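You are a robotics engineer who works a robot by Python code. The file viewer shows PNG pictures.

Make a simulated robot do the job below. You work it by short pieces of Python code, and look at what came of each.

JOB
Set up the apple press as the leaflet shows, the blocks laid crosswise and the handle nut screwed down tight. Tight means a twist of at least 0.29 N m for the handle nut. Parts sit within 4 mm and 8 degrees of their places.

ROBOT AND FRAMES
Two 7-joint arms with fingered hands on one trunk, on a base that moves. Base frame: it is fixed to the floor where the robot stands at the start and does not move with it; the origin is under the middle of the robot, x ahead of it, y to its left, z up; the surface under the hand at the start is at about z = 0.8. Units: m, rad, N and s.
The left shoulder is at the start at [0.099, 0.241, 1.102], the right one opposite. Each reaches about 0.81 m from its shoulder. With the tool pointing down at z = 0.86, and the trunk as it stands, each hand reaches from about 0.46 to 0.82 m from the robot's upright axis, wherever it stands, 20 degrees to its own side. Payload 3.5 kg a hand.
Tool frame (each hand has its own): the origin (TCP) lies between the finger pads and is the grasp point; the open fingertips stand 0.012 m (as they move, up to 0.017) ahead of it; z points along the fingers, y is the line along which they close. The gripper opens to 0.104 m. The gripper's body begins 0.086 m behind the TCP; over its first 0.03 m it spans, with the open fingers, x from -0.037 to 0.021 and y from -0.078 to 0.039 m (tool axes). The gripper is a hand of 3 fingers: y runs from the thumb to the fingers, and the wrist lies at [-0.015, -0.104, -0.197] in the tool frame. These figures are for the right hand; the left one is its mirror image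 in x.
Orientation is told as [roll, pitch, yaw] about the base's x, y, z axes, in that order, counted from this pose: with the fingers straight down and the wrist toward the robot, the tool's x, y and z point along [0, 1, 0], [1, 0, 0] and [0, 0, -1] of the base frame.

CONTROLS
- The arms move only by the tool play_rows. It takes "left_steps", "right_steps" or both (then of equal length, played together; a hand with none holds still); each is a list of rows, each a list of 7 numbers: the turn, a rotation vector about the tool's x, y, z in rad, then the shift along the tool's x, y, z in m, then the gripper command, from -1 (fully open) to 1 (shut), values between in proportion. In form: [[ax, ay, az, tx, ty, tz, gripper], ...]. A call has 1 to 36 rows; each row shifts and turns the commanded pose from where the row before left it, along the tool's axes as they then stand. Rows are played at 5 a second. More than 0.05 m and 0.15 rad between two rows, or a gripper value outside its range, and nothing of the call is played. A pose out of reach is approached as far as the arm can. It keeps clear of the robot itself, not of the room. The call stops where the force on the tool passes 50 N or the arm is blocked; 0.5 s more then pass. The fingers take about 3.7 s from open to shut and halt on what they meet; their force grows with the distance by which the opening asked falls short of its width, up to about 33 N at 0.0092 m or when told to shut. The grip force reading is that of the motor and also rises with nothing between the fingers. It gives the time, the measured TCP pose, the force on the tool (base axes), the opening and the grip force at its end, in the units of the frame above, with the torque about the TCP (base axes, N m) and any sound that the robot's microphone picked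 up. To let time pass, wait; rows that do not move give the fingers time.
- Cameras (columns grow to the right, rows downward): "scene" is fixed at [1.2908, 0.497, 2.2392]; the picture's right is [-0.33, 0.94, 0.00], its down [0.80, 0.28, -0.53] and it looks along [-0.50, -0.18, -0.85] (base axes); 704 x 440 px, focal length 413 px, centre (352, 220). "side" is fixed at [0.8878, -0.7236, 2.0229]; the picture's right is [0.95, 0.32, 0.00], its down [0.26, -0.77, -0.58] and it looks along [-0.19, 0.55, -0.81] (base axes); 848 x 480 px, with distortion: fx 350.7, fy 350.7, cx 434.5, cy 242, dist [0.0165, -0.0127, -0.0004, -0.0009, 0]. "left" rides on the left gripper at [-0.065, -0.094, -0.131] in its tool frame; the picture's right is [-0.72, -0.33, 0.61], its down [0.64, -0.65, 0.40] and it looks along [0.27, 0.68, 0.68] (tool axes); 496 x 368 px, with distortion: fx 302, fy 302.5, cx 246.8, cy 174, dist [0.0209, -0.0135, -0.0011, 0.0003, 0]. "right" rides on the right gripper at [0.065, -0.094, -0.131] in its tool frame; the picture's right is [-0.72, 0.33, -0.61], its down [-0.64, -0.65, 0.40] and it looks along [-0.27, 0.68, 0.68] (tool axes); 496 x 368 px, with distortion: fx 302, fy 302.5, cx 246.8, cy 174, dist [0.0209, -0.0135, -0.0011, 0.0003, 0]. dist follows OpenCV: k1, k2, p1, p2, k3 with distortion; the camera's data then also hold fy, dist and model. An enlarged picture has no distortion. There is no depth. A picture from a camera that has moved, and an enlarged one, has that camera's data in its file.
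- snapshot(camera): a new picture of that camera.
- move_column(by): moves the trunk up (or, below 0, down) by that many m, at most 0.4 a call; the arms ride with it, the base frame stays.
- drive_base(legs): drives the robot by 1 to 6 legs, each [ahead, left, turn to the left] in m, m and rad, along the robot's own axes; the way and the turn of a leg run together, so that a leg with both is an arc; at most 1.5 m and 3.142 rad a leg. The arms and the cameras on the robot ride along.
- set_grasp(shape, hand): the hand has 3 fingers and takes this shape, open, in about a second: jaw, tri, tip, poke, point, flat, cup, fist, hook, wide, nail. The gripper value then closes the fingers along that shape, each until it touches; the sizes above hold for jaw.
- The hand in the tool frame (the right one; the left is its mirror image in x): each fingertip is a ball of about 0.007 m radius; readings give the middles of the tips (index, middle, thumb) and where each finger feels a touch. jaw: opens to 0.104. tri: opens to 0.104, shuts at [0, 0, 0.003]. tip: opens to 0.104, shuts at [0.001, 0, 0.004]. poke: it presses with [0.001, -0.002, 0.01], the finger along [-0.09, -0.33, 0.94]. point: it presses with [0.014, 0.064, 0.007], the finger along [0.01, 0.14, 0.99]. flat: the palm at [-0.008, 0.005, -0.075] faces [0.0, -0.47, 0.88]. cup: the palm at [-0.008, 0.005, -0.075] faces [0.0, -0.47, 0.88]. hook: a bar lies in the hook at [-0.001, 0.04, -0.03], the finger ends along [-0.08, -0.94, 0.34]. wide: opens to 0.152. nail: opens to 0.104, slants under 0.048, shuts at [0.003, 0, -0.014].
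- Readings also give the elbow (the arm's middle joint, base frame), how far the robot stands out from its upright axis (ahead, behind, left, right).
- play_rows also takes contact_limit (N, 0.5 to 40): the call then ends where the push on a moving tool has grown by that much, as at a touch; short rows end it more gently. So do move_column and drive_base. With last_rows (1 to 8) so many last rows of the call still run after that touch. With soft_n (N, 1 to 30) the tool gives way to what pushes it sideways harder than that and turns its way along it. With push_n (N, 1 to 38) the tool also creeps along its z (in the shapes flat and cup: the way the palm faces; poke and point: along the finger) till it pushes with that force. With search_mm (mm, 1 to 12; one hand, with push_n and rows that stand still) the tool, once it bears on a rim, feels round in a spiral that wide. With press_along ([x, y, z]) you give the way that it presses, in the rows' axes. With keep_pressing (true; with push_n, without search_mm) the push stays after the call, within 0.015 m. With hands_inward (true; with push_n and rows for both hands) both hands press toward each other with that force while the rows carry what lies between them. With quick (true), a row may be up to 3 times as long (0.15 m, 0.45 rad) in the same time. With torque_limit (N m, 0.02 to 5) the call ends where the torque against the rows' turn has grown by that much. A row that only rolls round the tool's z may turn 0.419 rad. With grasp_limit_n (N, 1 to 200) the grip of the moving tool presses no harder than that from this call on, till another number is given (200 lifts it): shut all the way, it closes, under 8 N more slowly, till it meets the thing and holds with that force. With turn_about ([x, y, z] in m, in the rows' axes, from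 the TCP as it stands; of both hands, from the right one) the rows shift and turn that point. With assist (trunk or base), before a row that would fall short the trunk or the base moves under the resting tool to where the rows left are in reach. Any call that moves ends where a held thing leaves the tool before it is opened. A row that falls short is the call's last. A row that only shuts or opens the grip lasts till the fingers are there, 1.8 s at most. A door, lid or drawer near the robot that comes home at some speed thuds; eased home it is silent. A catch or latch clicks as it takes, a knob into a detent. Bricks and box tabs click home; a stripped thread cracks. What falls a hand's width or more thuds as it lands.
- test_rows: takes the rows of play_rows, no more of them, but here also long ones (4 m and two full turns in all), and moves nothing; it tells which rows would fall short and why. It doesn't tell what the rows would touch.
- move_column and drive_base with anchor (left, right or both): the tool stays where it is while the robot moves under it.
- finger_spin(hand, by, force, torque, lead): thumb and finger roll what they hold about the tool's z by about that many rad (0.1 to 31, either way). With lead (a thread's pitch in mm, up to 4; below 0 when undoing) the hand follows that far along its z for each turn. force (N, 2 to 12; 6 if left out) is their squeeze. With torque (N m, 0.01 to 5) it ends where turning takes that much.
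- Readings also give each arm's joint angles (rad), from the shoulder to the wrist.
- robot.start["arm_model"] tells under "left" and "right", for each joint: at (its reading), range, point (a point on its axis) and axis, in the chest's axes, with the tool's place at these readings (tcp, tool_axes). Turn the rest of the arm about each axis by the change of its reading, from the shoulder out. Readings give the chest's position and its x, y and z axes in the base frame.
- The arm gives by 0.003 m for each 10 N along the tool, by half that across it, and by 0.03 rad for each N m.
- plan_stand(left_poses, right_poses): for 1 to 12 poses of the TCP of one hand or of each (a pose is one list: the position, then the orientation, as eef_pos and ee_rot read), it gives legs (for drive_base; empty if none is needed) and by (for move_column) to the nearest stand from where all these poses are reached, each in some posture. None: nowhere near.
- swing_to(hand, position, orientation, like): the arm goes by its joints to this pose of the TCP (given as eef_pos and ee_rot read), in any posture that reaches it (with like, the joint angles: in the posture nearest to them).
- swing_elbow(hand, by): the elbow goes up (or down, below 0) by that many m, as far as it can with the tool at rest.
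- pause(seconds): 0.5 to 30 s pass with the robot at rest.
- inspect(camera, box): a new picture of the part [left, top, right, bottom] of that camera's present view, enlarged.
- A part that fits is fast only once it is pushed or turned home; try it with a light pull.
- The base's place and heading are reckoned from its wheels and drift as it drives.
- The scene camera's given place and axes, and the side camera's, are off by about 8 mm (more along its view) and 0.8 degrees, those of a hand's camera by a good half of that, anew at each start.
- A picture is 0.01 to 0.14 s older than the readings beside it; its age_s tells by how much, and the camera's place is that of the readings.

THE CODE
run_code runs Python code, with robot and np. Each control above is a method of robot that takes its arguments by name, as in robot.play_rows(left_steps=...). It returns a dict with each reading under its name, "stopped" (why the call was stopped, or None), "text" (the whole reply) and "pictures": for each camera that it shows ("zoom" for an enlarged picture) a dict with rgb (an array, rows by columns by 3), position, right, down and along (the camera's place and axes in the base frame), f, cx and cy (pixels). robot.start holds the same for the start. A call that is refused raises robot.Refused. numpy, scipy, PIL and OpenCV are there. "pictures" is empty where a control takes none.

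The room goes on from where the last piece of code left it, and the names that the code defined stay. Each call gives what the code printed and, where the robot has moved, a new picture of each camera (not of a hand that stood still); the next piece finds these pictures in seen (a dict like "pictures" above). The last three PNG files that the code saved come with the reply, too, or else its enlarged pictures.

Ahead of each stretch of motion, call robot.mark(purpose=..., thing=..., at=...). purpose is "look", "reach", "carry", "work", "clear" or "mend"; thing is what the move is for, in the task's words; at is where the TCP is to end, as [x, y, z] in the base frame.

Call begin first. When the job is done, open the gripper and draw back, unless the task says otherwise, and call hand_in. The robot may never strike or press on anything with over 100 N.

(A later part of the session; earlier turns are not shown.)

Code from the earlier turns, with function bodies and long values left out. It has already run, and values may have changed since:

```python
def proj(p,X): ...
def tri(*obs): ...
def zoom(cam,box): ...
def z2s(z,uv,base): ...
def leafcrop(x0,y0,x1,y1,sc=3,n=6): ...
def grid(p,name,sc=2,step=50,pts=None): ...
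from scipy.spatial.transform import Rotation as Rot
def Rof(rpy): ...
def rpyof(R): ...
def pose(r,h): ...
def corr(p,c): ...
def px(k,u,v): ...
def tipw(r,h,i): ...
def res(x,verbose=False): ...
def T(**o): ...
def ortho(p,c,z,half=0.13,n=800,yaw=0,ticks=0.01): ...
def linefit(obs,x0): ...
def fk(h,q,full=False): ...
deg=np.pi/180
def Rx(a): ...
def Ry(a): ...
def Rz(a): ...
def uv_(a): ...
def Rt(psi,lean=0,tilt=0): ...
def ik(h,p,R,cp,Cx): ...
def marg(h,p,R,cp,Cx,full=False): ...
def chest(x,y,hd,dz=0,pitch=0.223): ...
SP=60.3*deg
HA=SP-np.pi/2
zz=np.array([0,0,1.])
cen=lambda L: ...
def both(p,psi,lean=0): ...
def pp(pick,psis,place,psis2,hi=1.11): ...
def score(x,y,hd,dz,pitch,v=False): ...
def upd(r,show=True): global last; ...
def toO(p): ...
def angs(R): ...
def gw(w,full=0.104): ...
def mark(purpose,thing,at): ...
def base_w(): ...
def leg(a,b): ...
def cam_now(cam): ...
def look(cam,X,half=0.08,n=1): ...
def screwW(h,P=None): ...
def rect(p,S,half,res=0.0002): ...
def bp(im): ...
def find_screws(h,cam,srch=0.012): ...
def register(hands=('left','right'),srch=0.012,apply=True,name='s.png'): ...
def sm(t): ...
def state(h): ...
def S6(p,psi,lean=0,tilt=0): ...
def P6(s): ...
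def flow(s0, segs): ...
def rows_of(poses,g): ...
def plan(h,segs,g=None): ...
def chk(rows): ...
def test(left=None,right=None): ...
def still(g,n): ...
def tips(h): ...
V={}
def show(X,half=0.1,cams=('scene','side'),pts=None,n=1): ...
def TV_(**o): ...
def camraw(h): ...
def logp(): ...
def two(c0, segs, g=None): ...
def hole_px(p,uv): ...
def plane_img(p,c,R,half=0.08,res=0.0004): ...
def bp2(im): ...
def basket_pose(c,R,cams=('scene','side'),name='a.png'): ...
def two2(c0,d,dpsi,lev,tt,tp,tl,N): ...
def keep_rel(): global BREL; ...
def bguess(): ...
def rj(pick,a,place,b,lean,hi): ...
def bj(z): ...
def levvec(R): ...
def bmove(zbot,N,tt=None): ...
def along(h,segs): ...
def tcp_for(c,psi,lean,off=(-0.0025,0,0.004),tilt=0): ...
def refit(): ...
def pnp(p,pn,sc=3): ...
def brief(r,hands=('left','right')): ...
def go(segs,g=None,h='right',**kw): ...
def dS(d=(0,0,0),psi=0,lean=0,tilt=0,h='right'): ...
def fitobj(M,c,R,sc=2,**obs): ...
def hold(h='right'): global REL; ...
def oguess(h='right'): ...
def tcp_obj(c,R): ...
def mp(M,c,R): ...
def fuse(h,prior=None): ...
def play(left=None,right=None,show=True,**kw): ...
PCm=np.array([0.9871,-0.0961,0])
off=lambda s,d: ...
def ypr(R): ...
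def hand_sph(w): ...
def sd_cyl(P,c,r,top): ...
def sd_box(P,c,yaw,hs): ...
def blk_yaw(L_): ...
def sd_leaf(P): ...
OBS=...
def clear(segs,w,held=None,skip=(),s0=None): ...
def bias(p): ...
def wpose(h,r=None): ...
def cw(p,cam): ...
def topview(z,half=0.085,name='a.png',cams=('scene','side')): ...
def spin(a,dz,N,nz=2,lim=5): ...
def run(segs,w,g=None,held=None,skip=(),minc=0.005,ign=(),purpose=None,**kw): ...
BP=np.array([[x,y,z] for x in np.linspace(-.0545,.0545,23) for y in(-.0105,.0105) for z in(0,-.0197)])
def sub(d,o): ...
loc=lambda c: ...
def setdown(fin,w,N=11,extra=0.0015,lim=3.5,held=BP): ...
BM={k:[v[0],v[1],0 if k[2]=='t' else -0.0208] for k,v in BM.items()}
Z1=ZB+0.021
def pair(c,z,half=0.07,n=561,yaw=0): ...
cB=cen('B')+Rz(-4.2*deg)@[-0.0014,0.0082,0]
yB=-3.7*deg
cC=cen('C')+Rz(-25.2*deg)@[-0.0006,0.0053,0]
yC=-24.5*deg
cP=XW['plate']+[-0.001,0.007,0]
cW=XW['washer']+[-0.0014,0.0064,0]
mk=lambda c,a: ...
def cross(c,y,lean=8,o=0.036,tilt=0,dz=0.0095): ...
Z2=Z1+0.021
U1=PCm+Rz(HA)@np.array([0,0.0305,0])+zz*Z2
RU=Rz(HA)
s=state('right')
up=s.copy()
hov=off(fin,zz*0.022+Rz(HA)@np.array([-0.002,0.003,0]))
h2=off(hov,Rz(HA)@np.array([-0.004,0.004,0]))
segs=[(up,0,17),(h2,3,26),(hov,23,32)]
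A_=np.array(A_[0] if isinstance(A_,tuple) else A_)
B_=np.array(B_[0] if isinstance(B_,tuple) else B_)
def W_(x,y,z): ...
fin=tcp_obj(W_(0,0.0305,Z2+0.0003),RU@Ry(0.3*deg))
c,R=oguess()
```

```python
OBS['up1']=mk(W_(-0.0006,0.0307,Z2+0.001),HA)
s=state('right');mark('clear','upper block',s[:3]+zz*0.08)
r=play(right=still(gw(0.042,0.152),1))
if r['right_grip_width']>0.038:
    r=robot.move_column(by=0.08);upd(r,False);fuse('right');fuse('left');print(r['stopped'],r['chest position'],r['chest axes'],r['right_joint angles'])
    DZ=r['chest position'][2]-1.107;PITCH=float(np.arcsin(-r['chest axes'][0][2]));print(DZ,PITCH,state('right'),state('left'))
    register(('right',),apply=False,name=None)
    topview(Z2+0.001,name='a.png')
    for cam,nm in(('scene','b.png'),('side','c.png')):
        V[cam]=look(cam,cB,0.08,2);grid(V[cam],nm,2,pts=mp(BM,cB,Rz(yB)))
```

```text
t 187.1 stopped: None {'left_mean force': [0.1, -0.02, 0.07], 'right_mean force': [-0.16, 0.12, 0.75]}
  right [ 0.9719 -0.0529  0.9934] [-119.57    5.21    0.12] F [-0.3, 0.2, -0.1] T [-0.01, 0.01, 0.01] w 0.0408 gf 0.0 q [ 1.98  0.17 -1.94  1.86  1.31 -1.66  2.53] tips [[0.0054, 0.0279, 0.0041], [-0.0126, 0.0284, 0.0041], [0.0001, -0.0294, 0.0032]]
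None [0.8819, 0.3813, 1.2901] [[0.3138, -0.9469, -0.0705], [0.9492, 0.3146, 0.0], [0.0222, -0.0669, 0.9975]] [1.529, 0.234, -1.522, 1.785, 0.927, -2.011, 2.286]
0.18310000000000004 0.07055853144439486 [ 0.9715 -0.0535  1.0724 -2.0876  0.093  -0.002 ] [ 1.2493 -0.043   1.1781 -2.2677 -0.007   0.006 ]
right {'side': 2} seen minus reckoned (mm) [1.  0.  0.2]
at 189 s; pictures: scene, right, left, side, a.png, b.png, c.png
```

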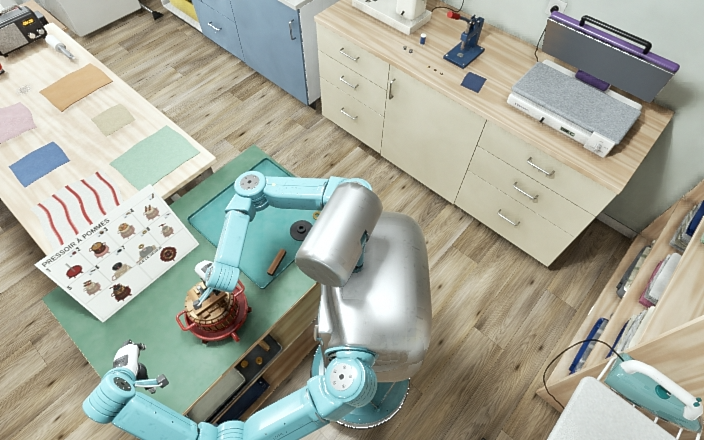

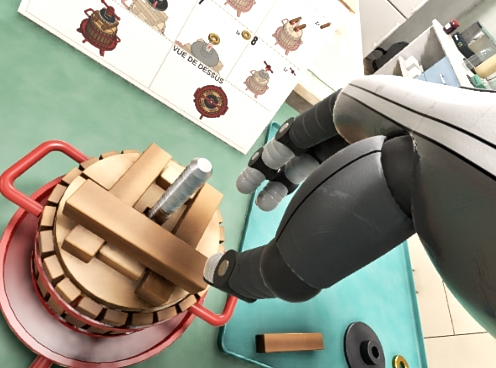

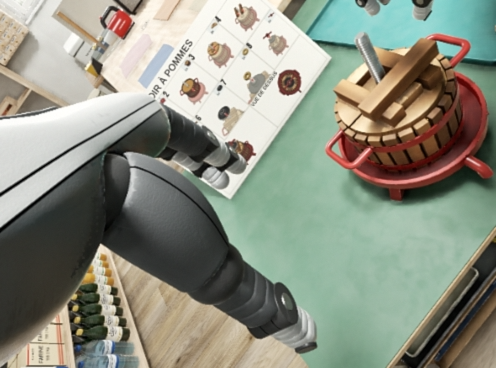

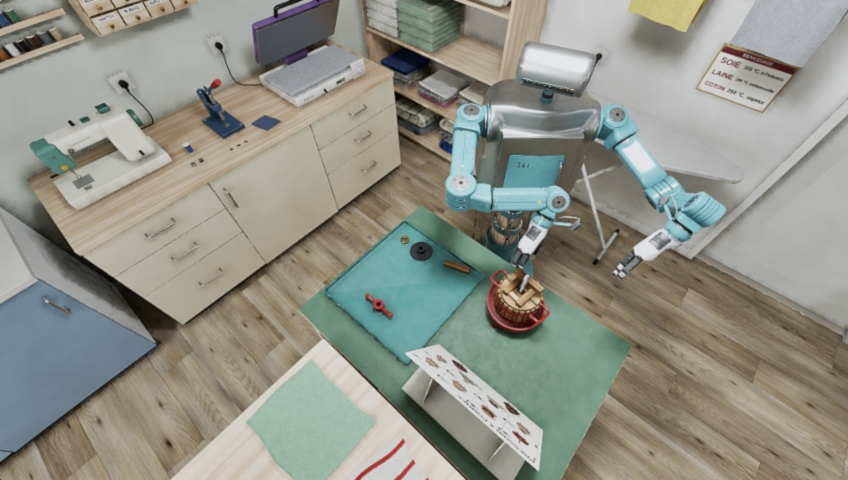

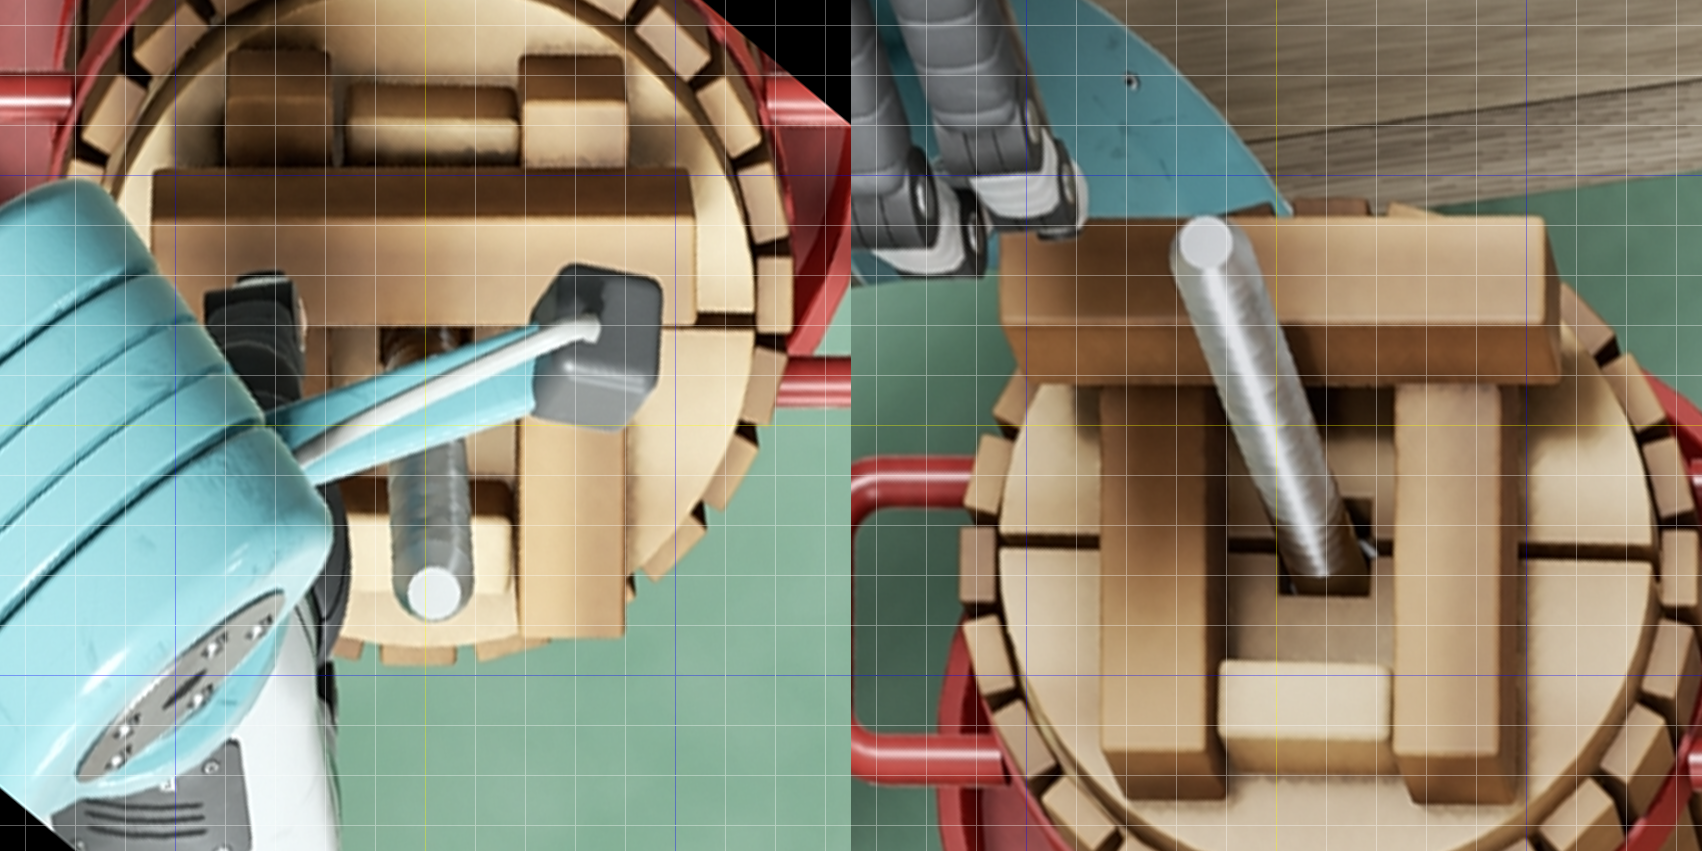

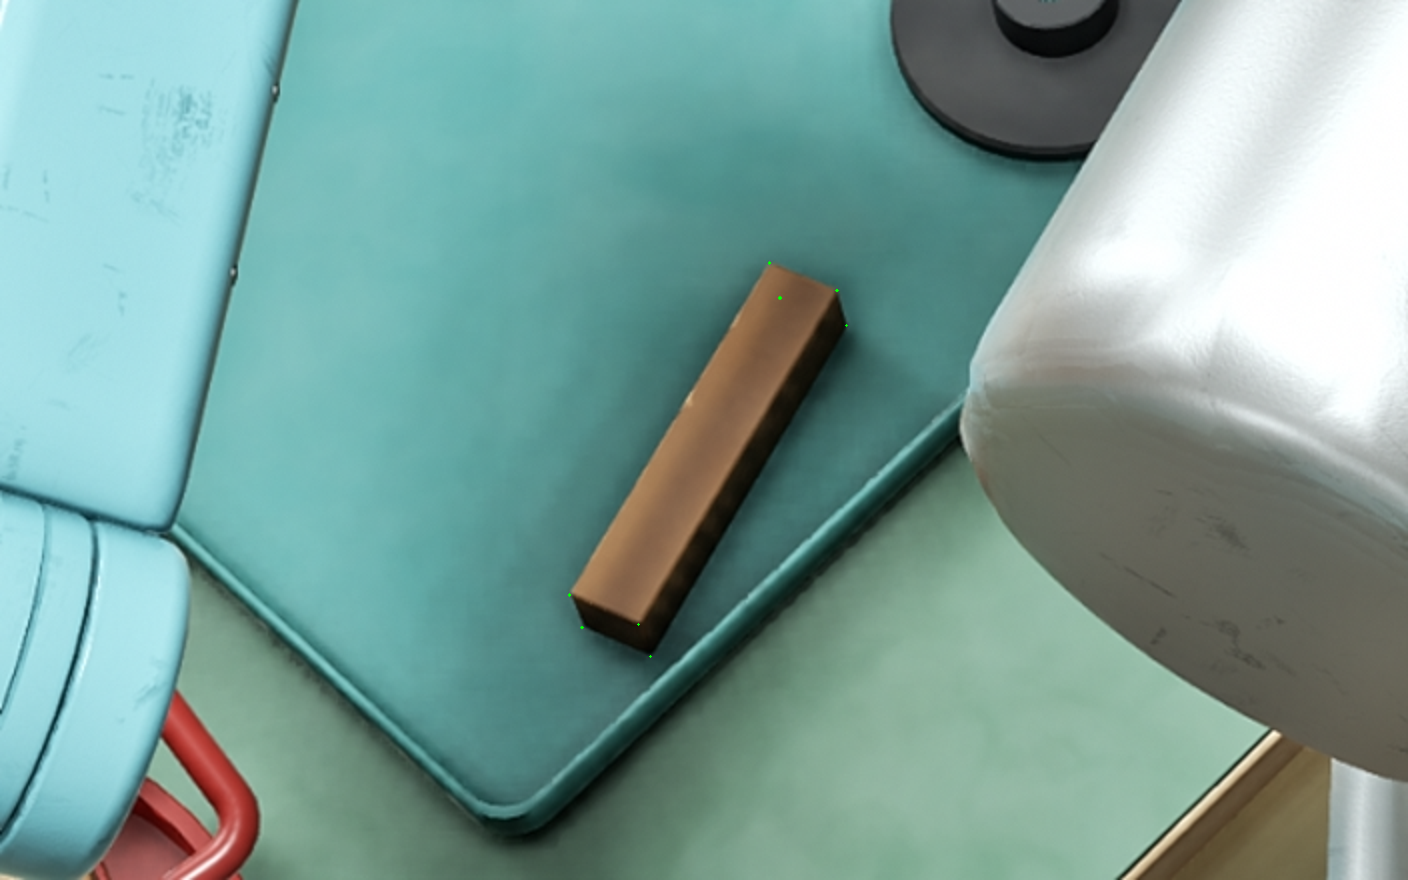

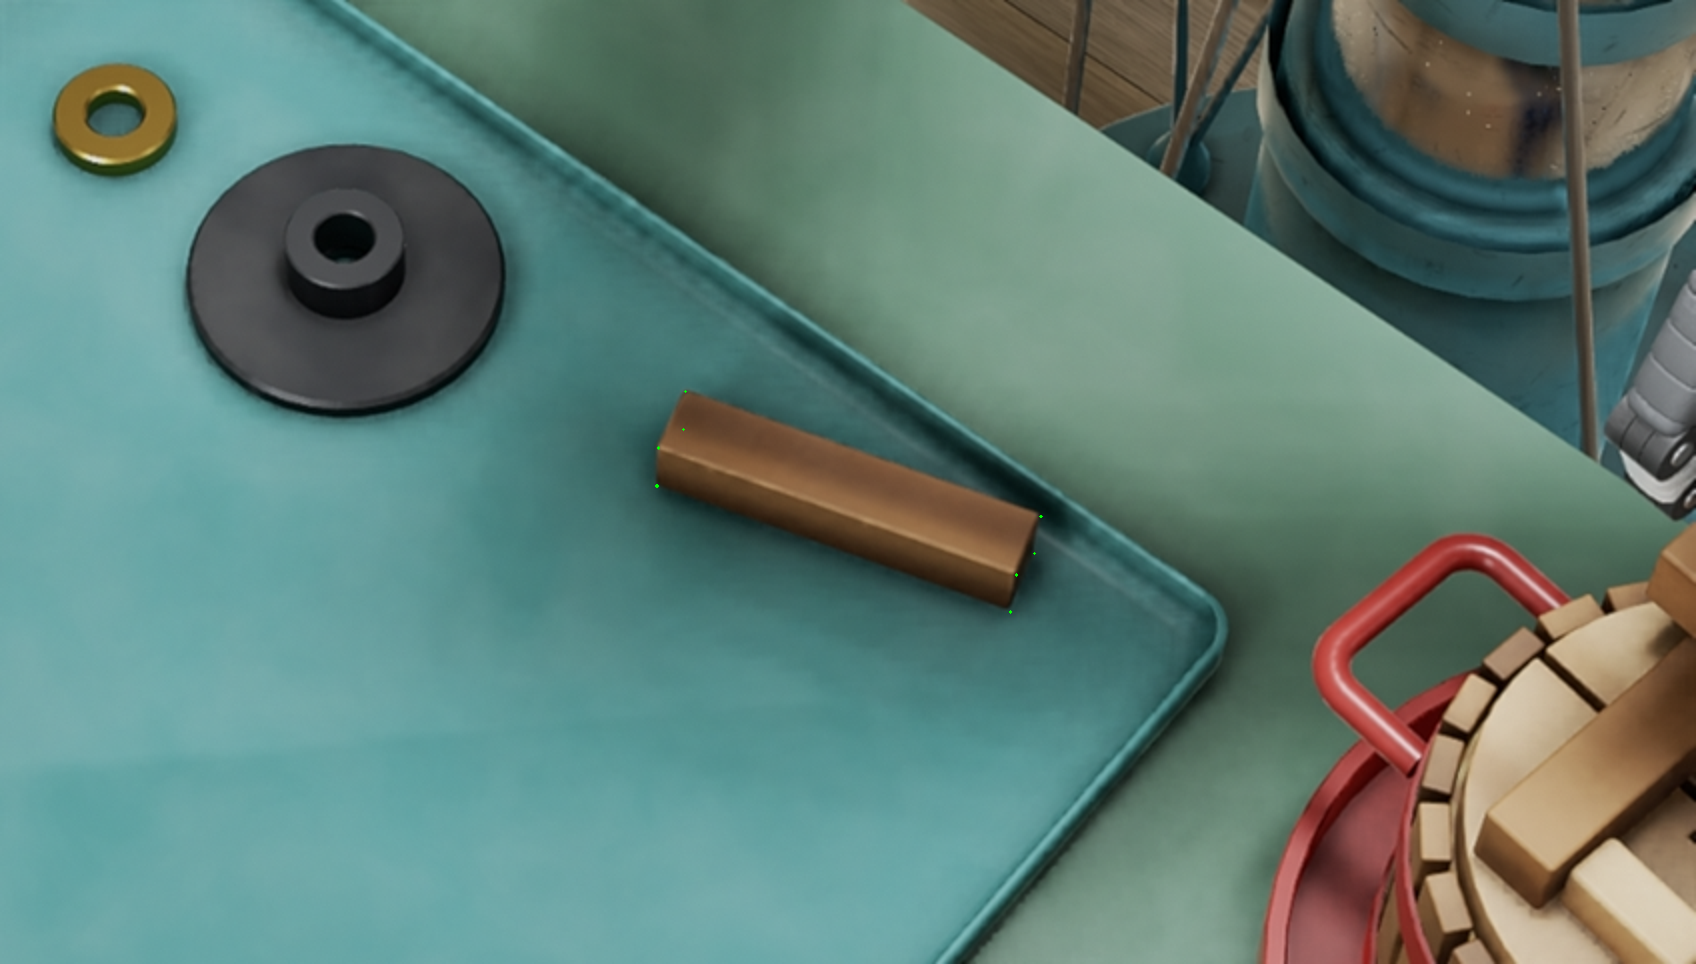

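```python
gB=cross(cB,yB,4,0.036,dz=0.0085);hB=off(gB,zz*0.026)
s=state('right')
m=S6([0.76,-0.07,0.99],-103,4)
m2=hB.copy();m2[2]=0.885
segs=[(m,0,12),(m2,6,17),(hB,13,19)]
print(along('right',segs))
r=run(segs,0.042,purpose=('reach','upper block',gB[:3]))
if r and r['stopped'] is None and np.linalg.norm(state('right')[:3]-hB[:3])<0.005:
    r=run([(off(gB,zz*0.014),0,3),(gB,1,6)],0.04,minc=0.002,contact_limit=4)
    if r and r['stopped'] is None:
        r=play(right=still(1,1),grasp_limit_n=18)
        print((tips('right')-cB)@Rz(yB))
show(cB,0.08,('side','right'),pts=np.vstack([mp(BM,cB,Rz(yB)),tips('right')]))
```

```text
[0.49, 0.48, 0.49, 0.47, 0.46, 0.44, 0.37, 0.31, 0.25, 0.2, 0.17, 0.15, 0.14, 0.14, 0.15, 0.17, 0.21, 0.23, 0.26, 0.26]
{'hand-spindle': (16.1, 0.0), 'hand-tray': (29.5, 19.0), 'hand-B': (17.3, 19.0)}
margin 0.14 (19, np.float64(0.045), np.float64(0.0335))
t 192.7 stopped: None {}
  right [0.7036 0.0087 0.8496] [-93.68   4.24   0.23] F [-0.4, 0.7, -0.2] T [-0.02, 0.0, 0.0] w 0.0412 gf 0.0 q [ 1.08  1.16 -2.01  2.24  0.   -1.22  2.1 ] tips [[0.0054, 0.0279, 0.0041], [-0.0126, 0.0284, 0.0041], [0.0001, -0.0294, 0.0032]]
{'hand-tray': (3.5, 6.0), 'hand-B': (9.0, 3.6)}
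margin 0.27 (6, np.float64(0.003), np.float64(0.0072))
t 194.4 stopped: None {}
  right [0.7018 0.0087 0.8236] [-93.68   4.24   0.23] F [0.1, 1.2, -0.1] T [0.0, 0.03, 0.0] w 0.0412 gf 0.0 q [ 1.05  1.11 -2.05  2.16 -0.04 -1.19  2.16] tips [[0.0054, 0.0279, 0.0041], [-0.0126, 0.0284, 0.0041], [0.0001, -0.0294, 0.0032]]
t 196.1 stopped: None {'left_mean force': [-0.04, 0.04, 0.11], 'right_mean force': [0.02, 0.11, 0.14], 'right_touch': [[0.007, 0.0105, 0.0039], [-0.0112, 0.0102, 0.0034], [0.0002, -0.0119, 0.0034]]}
  right [0.7015 0.0086 0.8235] [-93.68   4.24   0.23] F [0.0, -0.1, 0.4] T [-0.01, 0.03, 0.01] w 0.017 gf 18.0 q [ 1.05  1.11 -2.05  2.16 -0.04 -1.19  2.16] tips [[0.0059, 0.0151, 0.0039], [-0.0106, 0.0167, 0.0037], [-0.0004, -0.0163, 0.0034]]
[[-0.0277 -0.0153 -0.0083]
 [-0.0441 -0.0169 -0.0093]
 [-0.034   0.0161 -0.0081]]
at 196 s; pictures: scene, right, side, a.png, b.png
```

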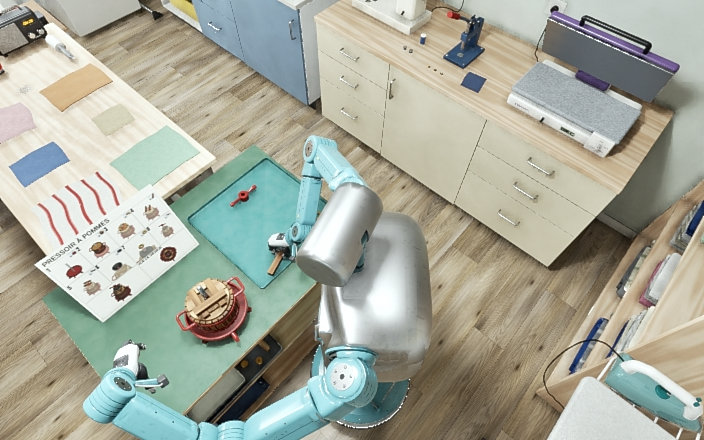

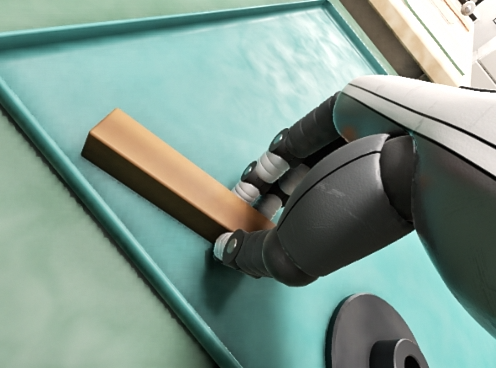

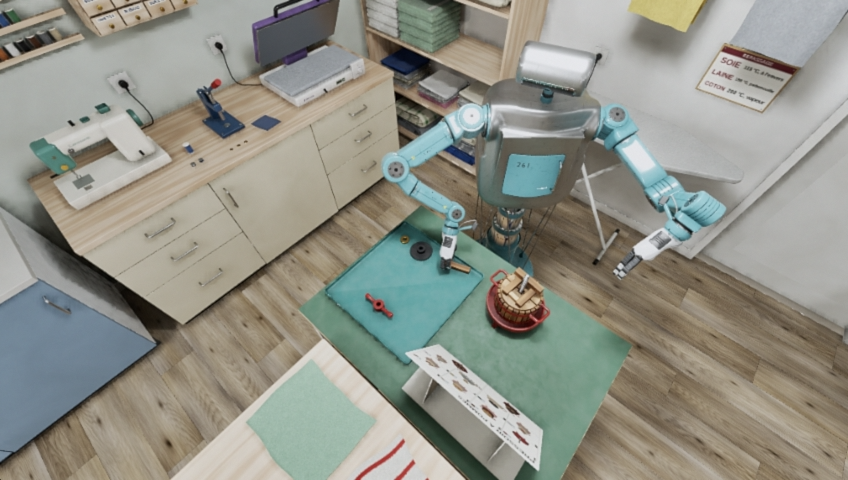

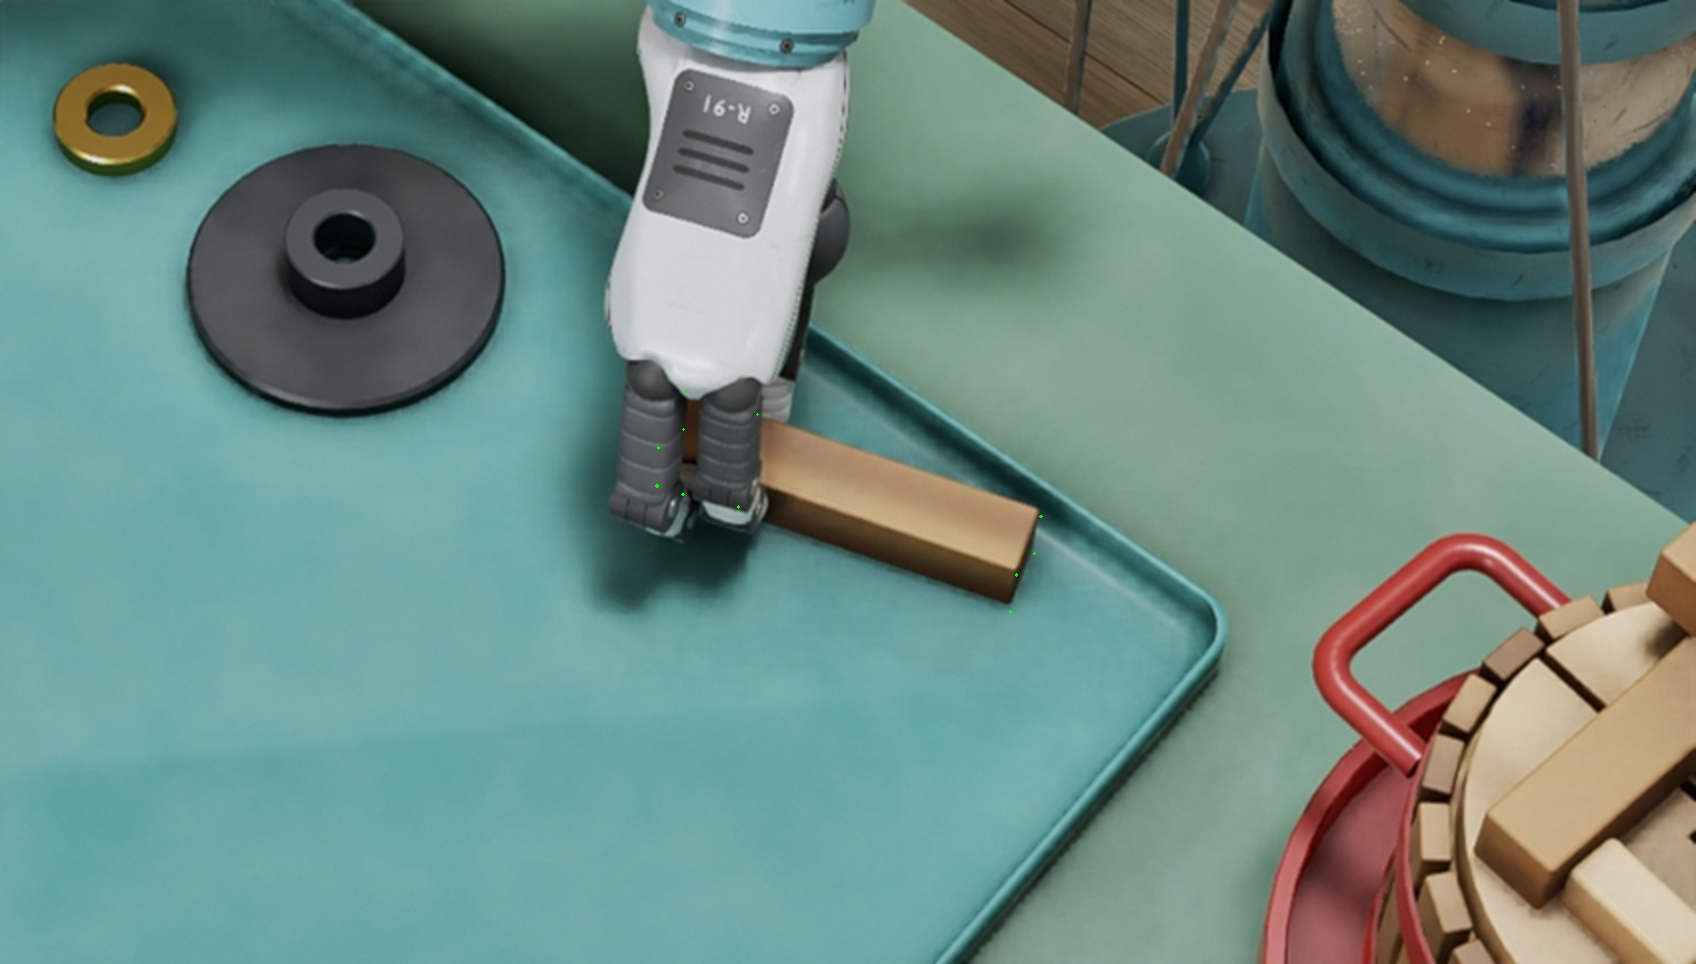

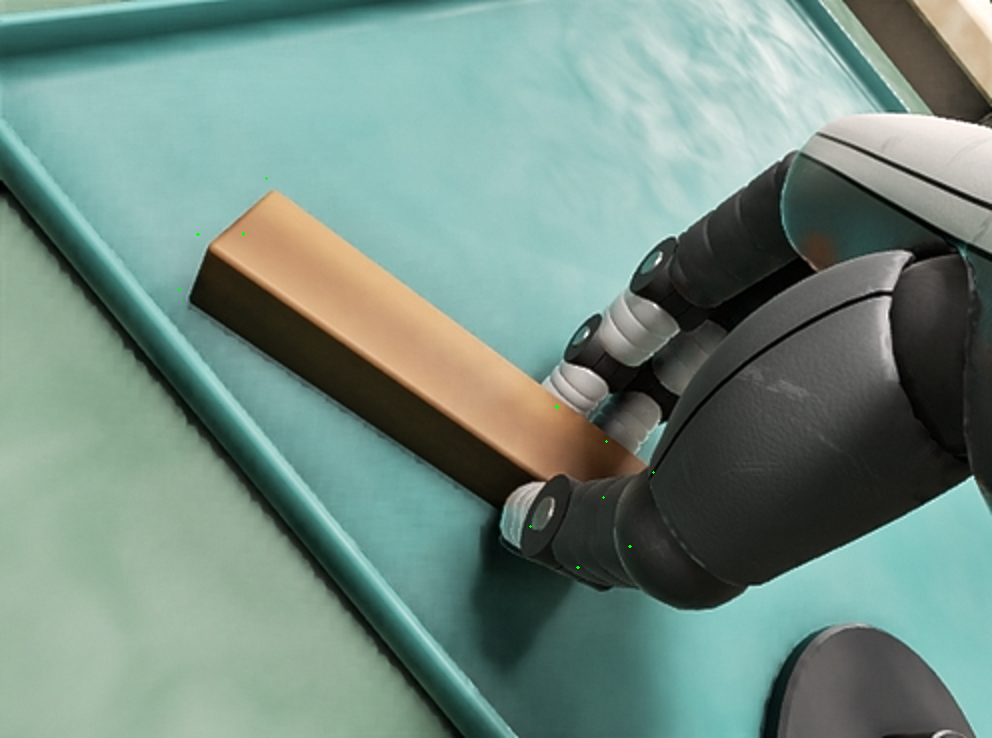

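```python
oc=cB+np.array([0,0.0006,0]);oR=Rz(yB+0.7*deg)@Ry(1.5*deg);oc[2]-=0.001;hold();OBS.pop('B',None)
Z2=0.9985
fin=tcp_obj(W_(0,-0.0305,Z2),RU);print(fin[:3],fin[3:]/deg)
s=state('right')
hov=off(fin,zz*0.022+Rz(HA)@np.array([-0.002,-0.002,0]))
up=s.copy();up[2]=0.88
m=hov.copy();m[:3]=[0.79,-0.085,1.03];m[3]=-115*deg
h2=hov.copy();h2[2]=1.03
segs=[(up,0,5),(m,2,14),(h2,9,21),(hov,18,23)]
r=run(segs,0.0185,held=BP,minc=0.009,ign=('hand-tray','obj-tray'),purpose=('carry','upper block',fin[:3]))
c,R=oguess();print(loc(c),Rot.from_matrix(R).as_euler('ZYX')/deg);show(c,0.07,('scene','side'),pts=mp(BM,c,R),n=2)
for cam in('scene','side'): print(cam,{k:(proj(V[cam],c+R@BM[k])[0]*2+.5).round(0).tolist() for k in BM})
Vk=dict(V);topview(c[2],name='c.png');V.update(Vk)
```

```text
[ 0.9425 -0.1062  0.9939] [-120.3838    5.7397    0.2478]
{'hand-spindle': (16.2, 21.3), 'obj-spindle': (14.1, 21.1), 'hand-tray': (2.9, 0.0), 'obj-tray': (-3.7, 0.0), 'obj-blk1': (23.2, 23.0), 'hand-blk2': (27.8, 23.0), 'obj-blk2': (23.2, 23.0)}
margin 0.14 (23, np.float64(0.046), np.float64(0.0256))
t 201.1 stopped: None {'right_touch': [[0.0048, 0.0105, 0.0052], [-0.0111, 0.011, 0.0029], [-0.0001, -0.0117, 0.0032]]}
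  right [ 0.9412 -0.1049  1.0161] [-120.18    5.79   -0.17] F [0.0, -0.6, -0.5] T [0.03, 0.0, -0.01] w 0.0164 gf 17.8 q [ 1.46  0.35 -1.61  1.7   0.81 -1.81  2.2 ] tips [[0.0049, 0.0148, 0.0038], [-0.0127, 0.0153, 0.0023], [-0.0004, -0.0163, 0.0034]]
[-0.0018 -0.0298  1.0208] [-29.534   -0.0423  -0.4189]
scene {'flt': [508.0, 623.0], 'flb': [539.0, 656.0], 'frt': [462.0, 554.0], 'frb': [493.0, 588.0], 'rlt': [942.0, 330.0], 'rlb': [966.0, 366.0], 'rrt': [895.0, 265.0], 'rrb': [919.0, 302.0]}
side {'flt': [1063.0, 615.0], 'flb': [1042.0, 656.0], 'frt': [1004.0, 670.0], 'frb': [983.0, 711.0], 'rlt': [702.0, 303.0], 'rlb': [686.0, 347.0], 'rrt': [642.0, 354.0], 'rrb': [627.0, 398.0]}
at 201 s; pictures: scene, right, side, a.png, b.png, c.png
```

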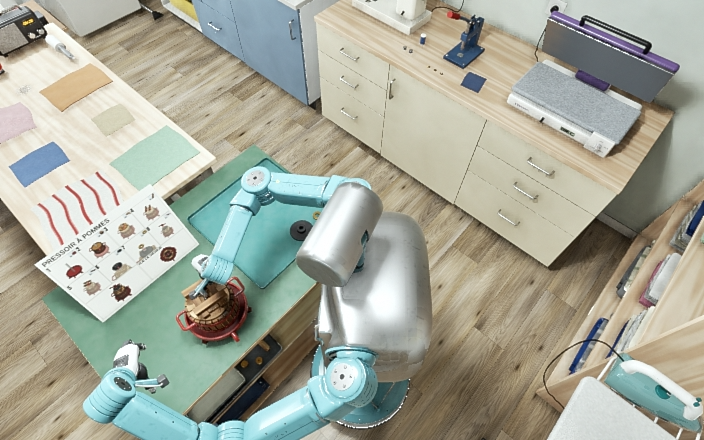

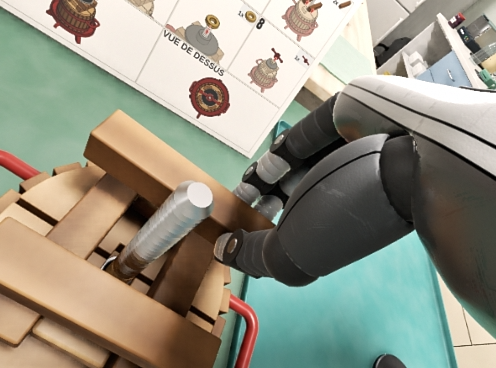

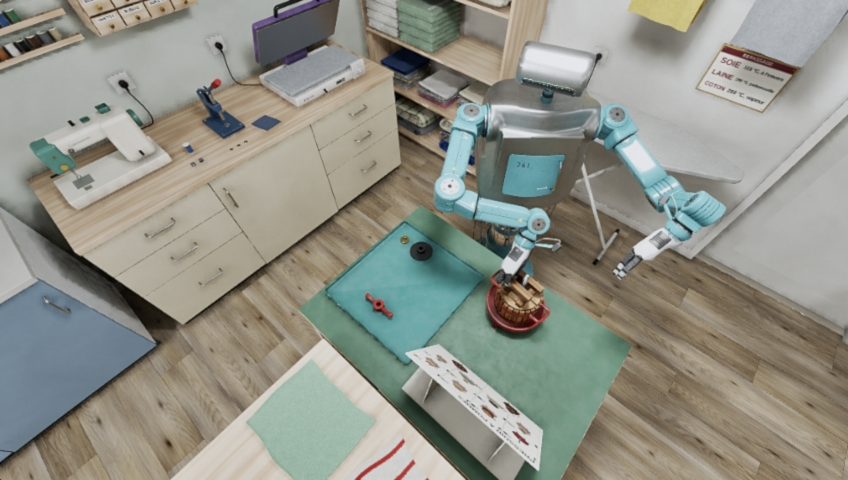

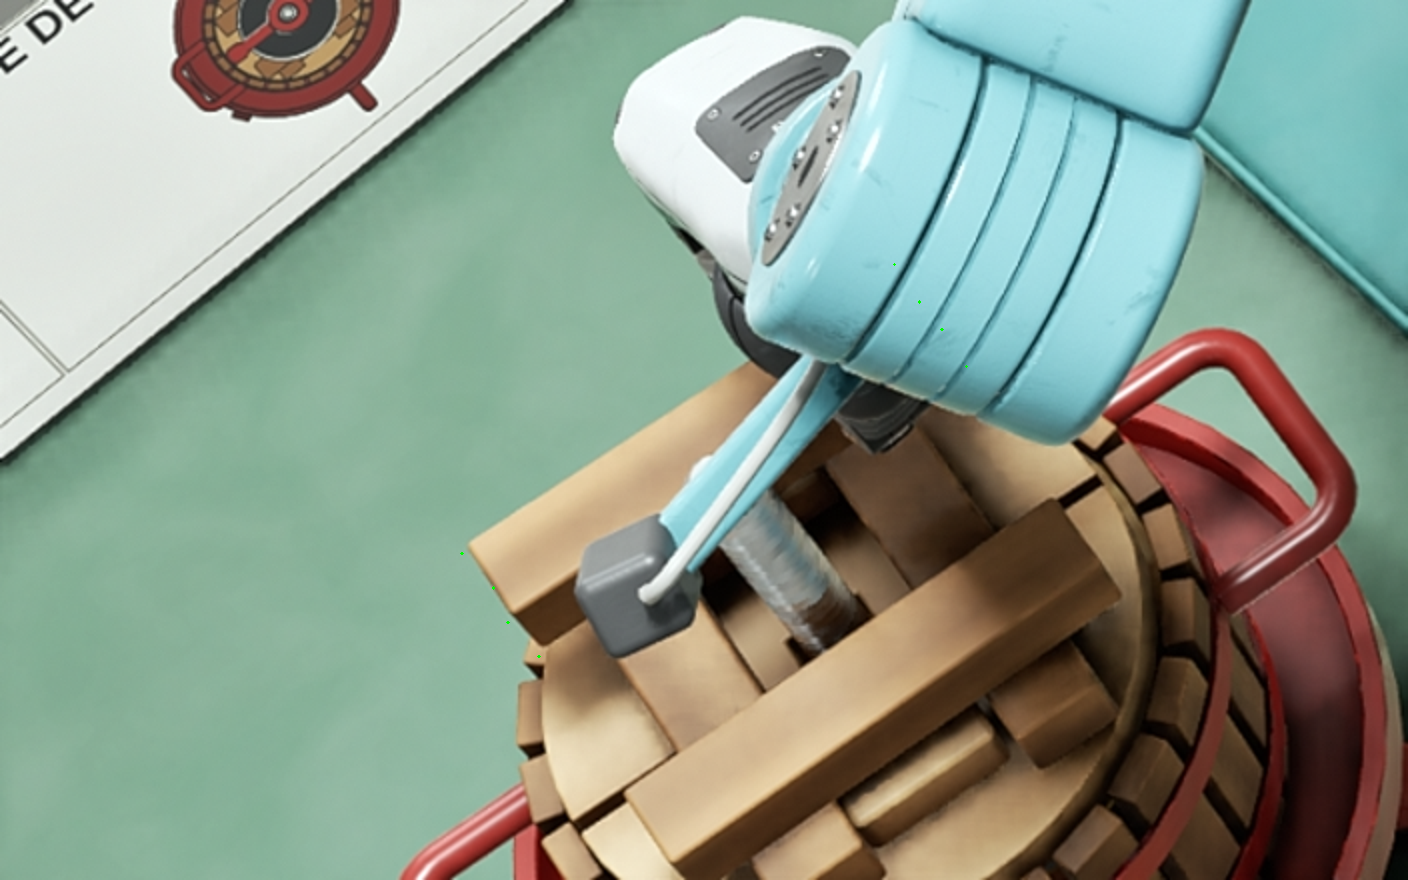

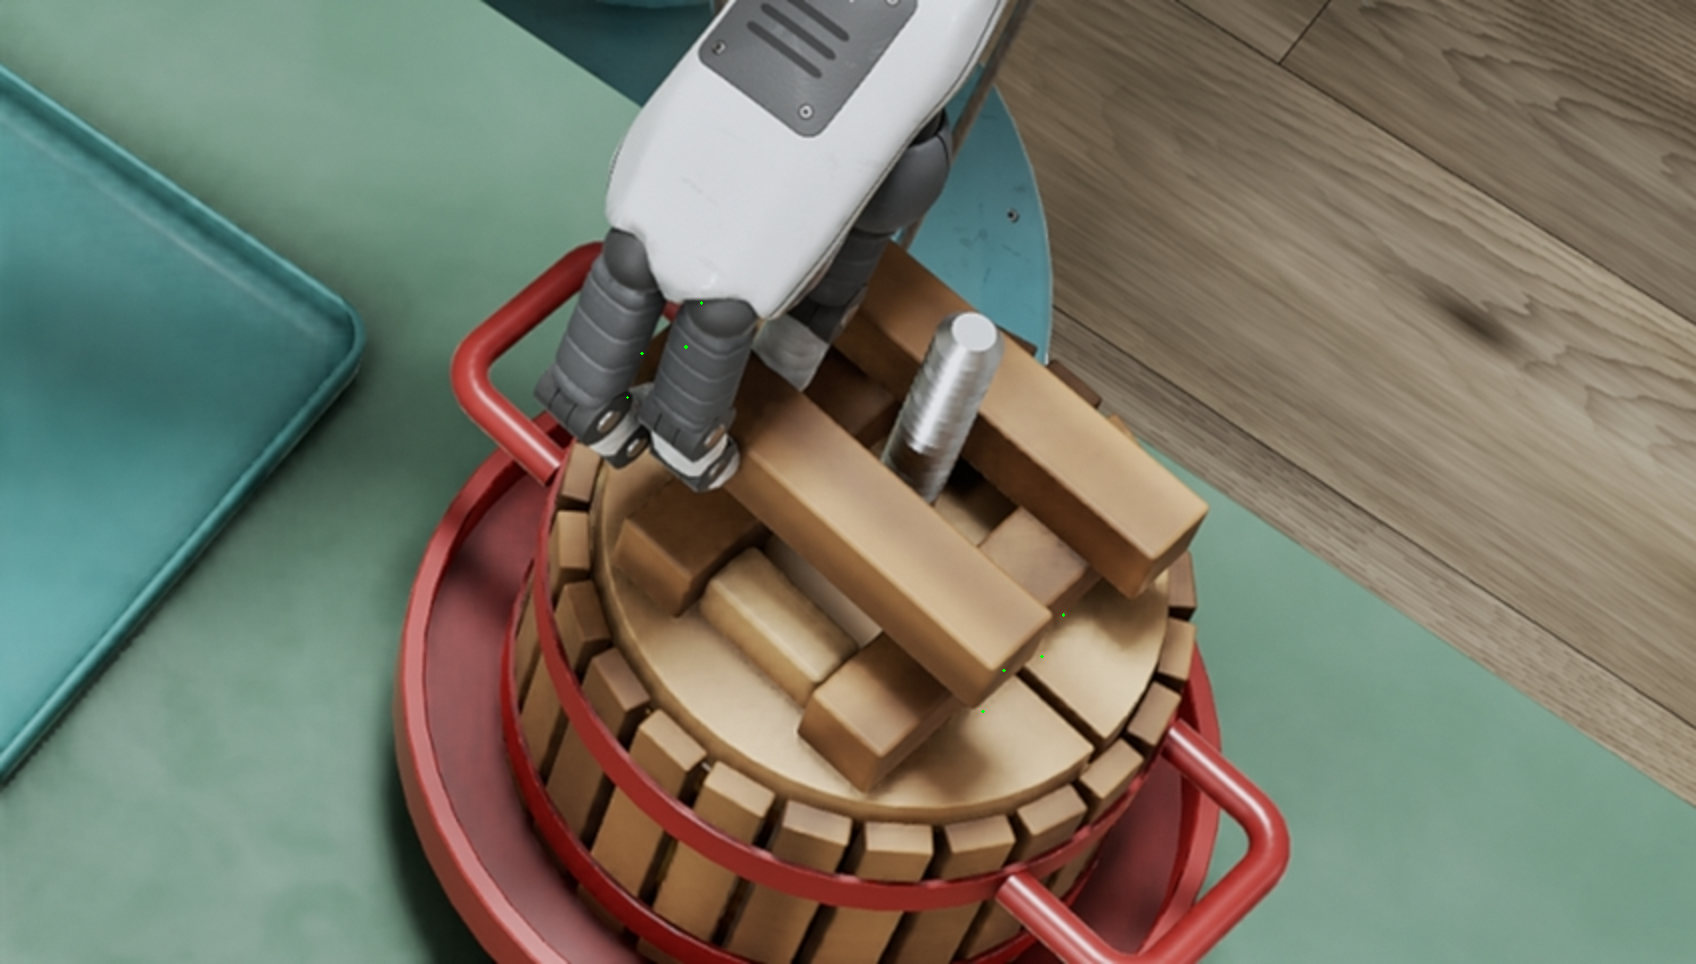

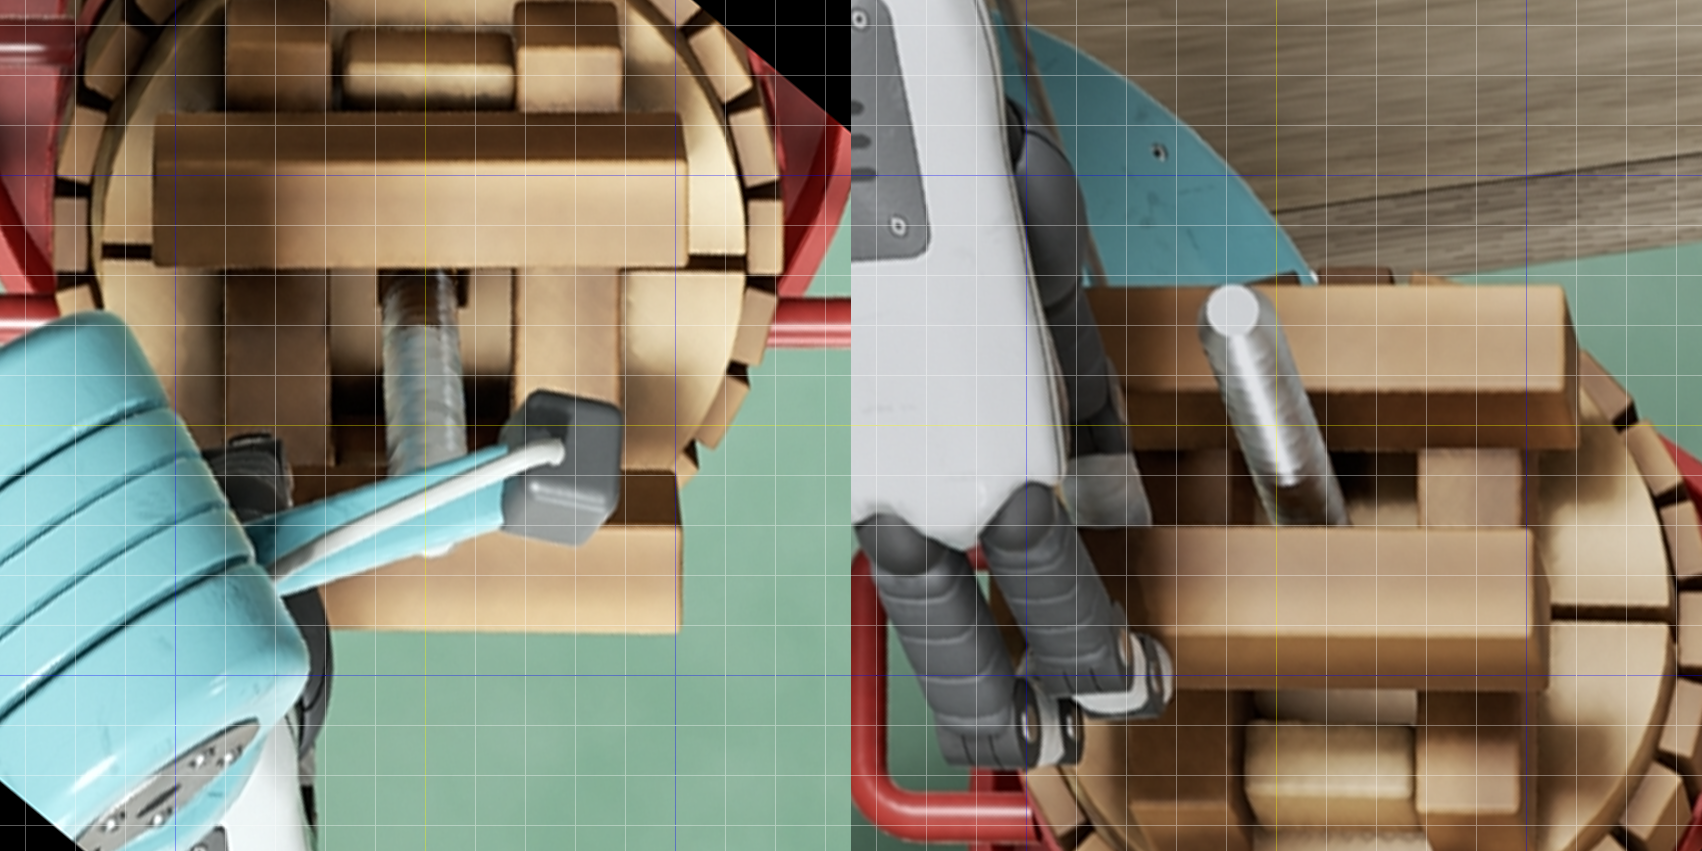

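```python
oc=W_(-0.0032,-0.0308,c[2]-0.0005);oR=Rz(HA-0.6*deg);hold()
fin=tcp_obj(W_(0.0002,-0.0305,Z2),RU);print(fin[:3],fin[3:]/deg)
r=setdown(fin,0.0185,N=9,extra=0.0012)
c,R=oguess();print(loc(c),Rot.from_matrix(R).as_euler('ZYX')/deg)
topview(Z2,name='a.png')
V['side']=look('side',cP,0.05,3);grid(V['side'],'b.png',2,pts=[cP,cW])
V['scene']=look('scene',cP,0.05,3); grid(V['scene'],'c.png',2,pts=[cP,cW])
```

```text
[ 0.9442 -0.1066  0.9944] [-119.5758    5.7868   -0.1728]
{'hand-spindle': (12.0, 9.0), 'obj-spindle': (12.0, 4.2), 'obj-basket': (25.5, 9.0), 'hand-knob1': (14.8, 9.0), 'obj-knob1': (6.9, 9.0), 'hand-boards': (25.6, 9.0), 'obj-boards': (21.0, 9.0), 'obj-blk1': (-0.0, 9.0), 'hand-blk2': (4.9, 9.0), 'obj-blk2': (-0.0, 9.0), 'hand-up1': (17.9, 9.0)}
t 203.6 stopped: stopped in row 9 (right hand): the force on the tool changed by as much as was asked; the commanded pose now lies on the row's line, as far along as the tool got {'right_touch': [[0.005, 0.0104, 0.0039], [-0.0119, 0.0113, 0.0037], [-0.0012, -0.0116, 0.0028]]}
  right [ 0.9435 -0.1065  0.9944] [-119.65    5.79   -0.29] F [0.6, -0.7, 0.6] T [-0.05, 0.03, 0.02] w 0.0162 gf 18.1 q [ 1.44  0.34 -1.65  1.67  0.78 -1.76  2.21] tips [[0.0059, 0.0146, 0.0041], [-0.0112, 0.0164, 0.0037], [-0.0011, -0.0166, 0.0035]]
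[-0.0004 -0.0308  0.9985] [-29.7843  -0.0002  -0.1146]
at 204 s; pictures: scene, right, side, a.png, b.png, c.png
```

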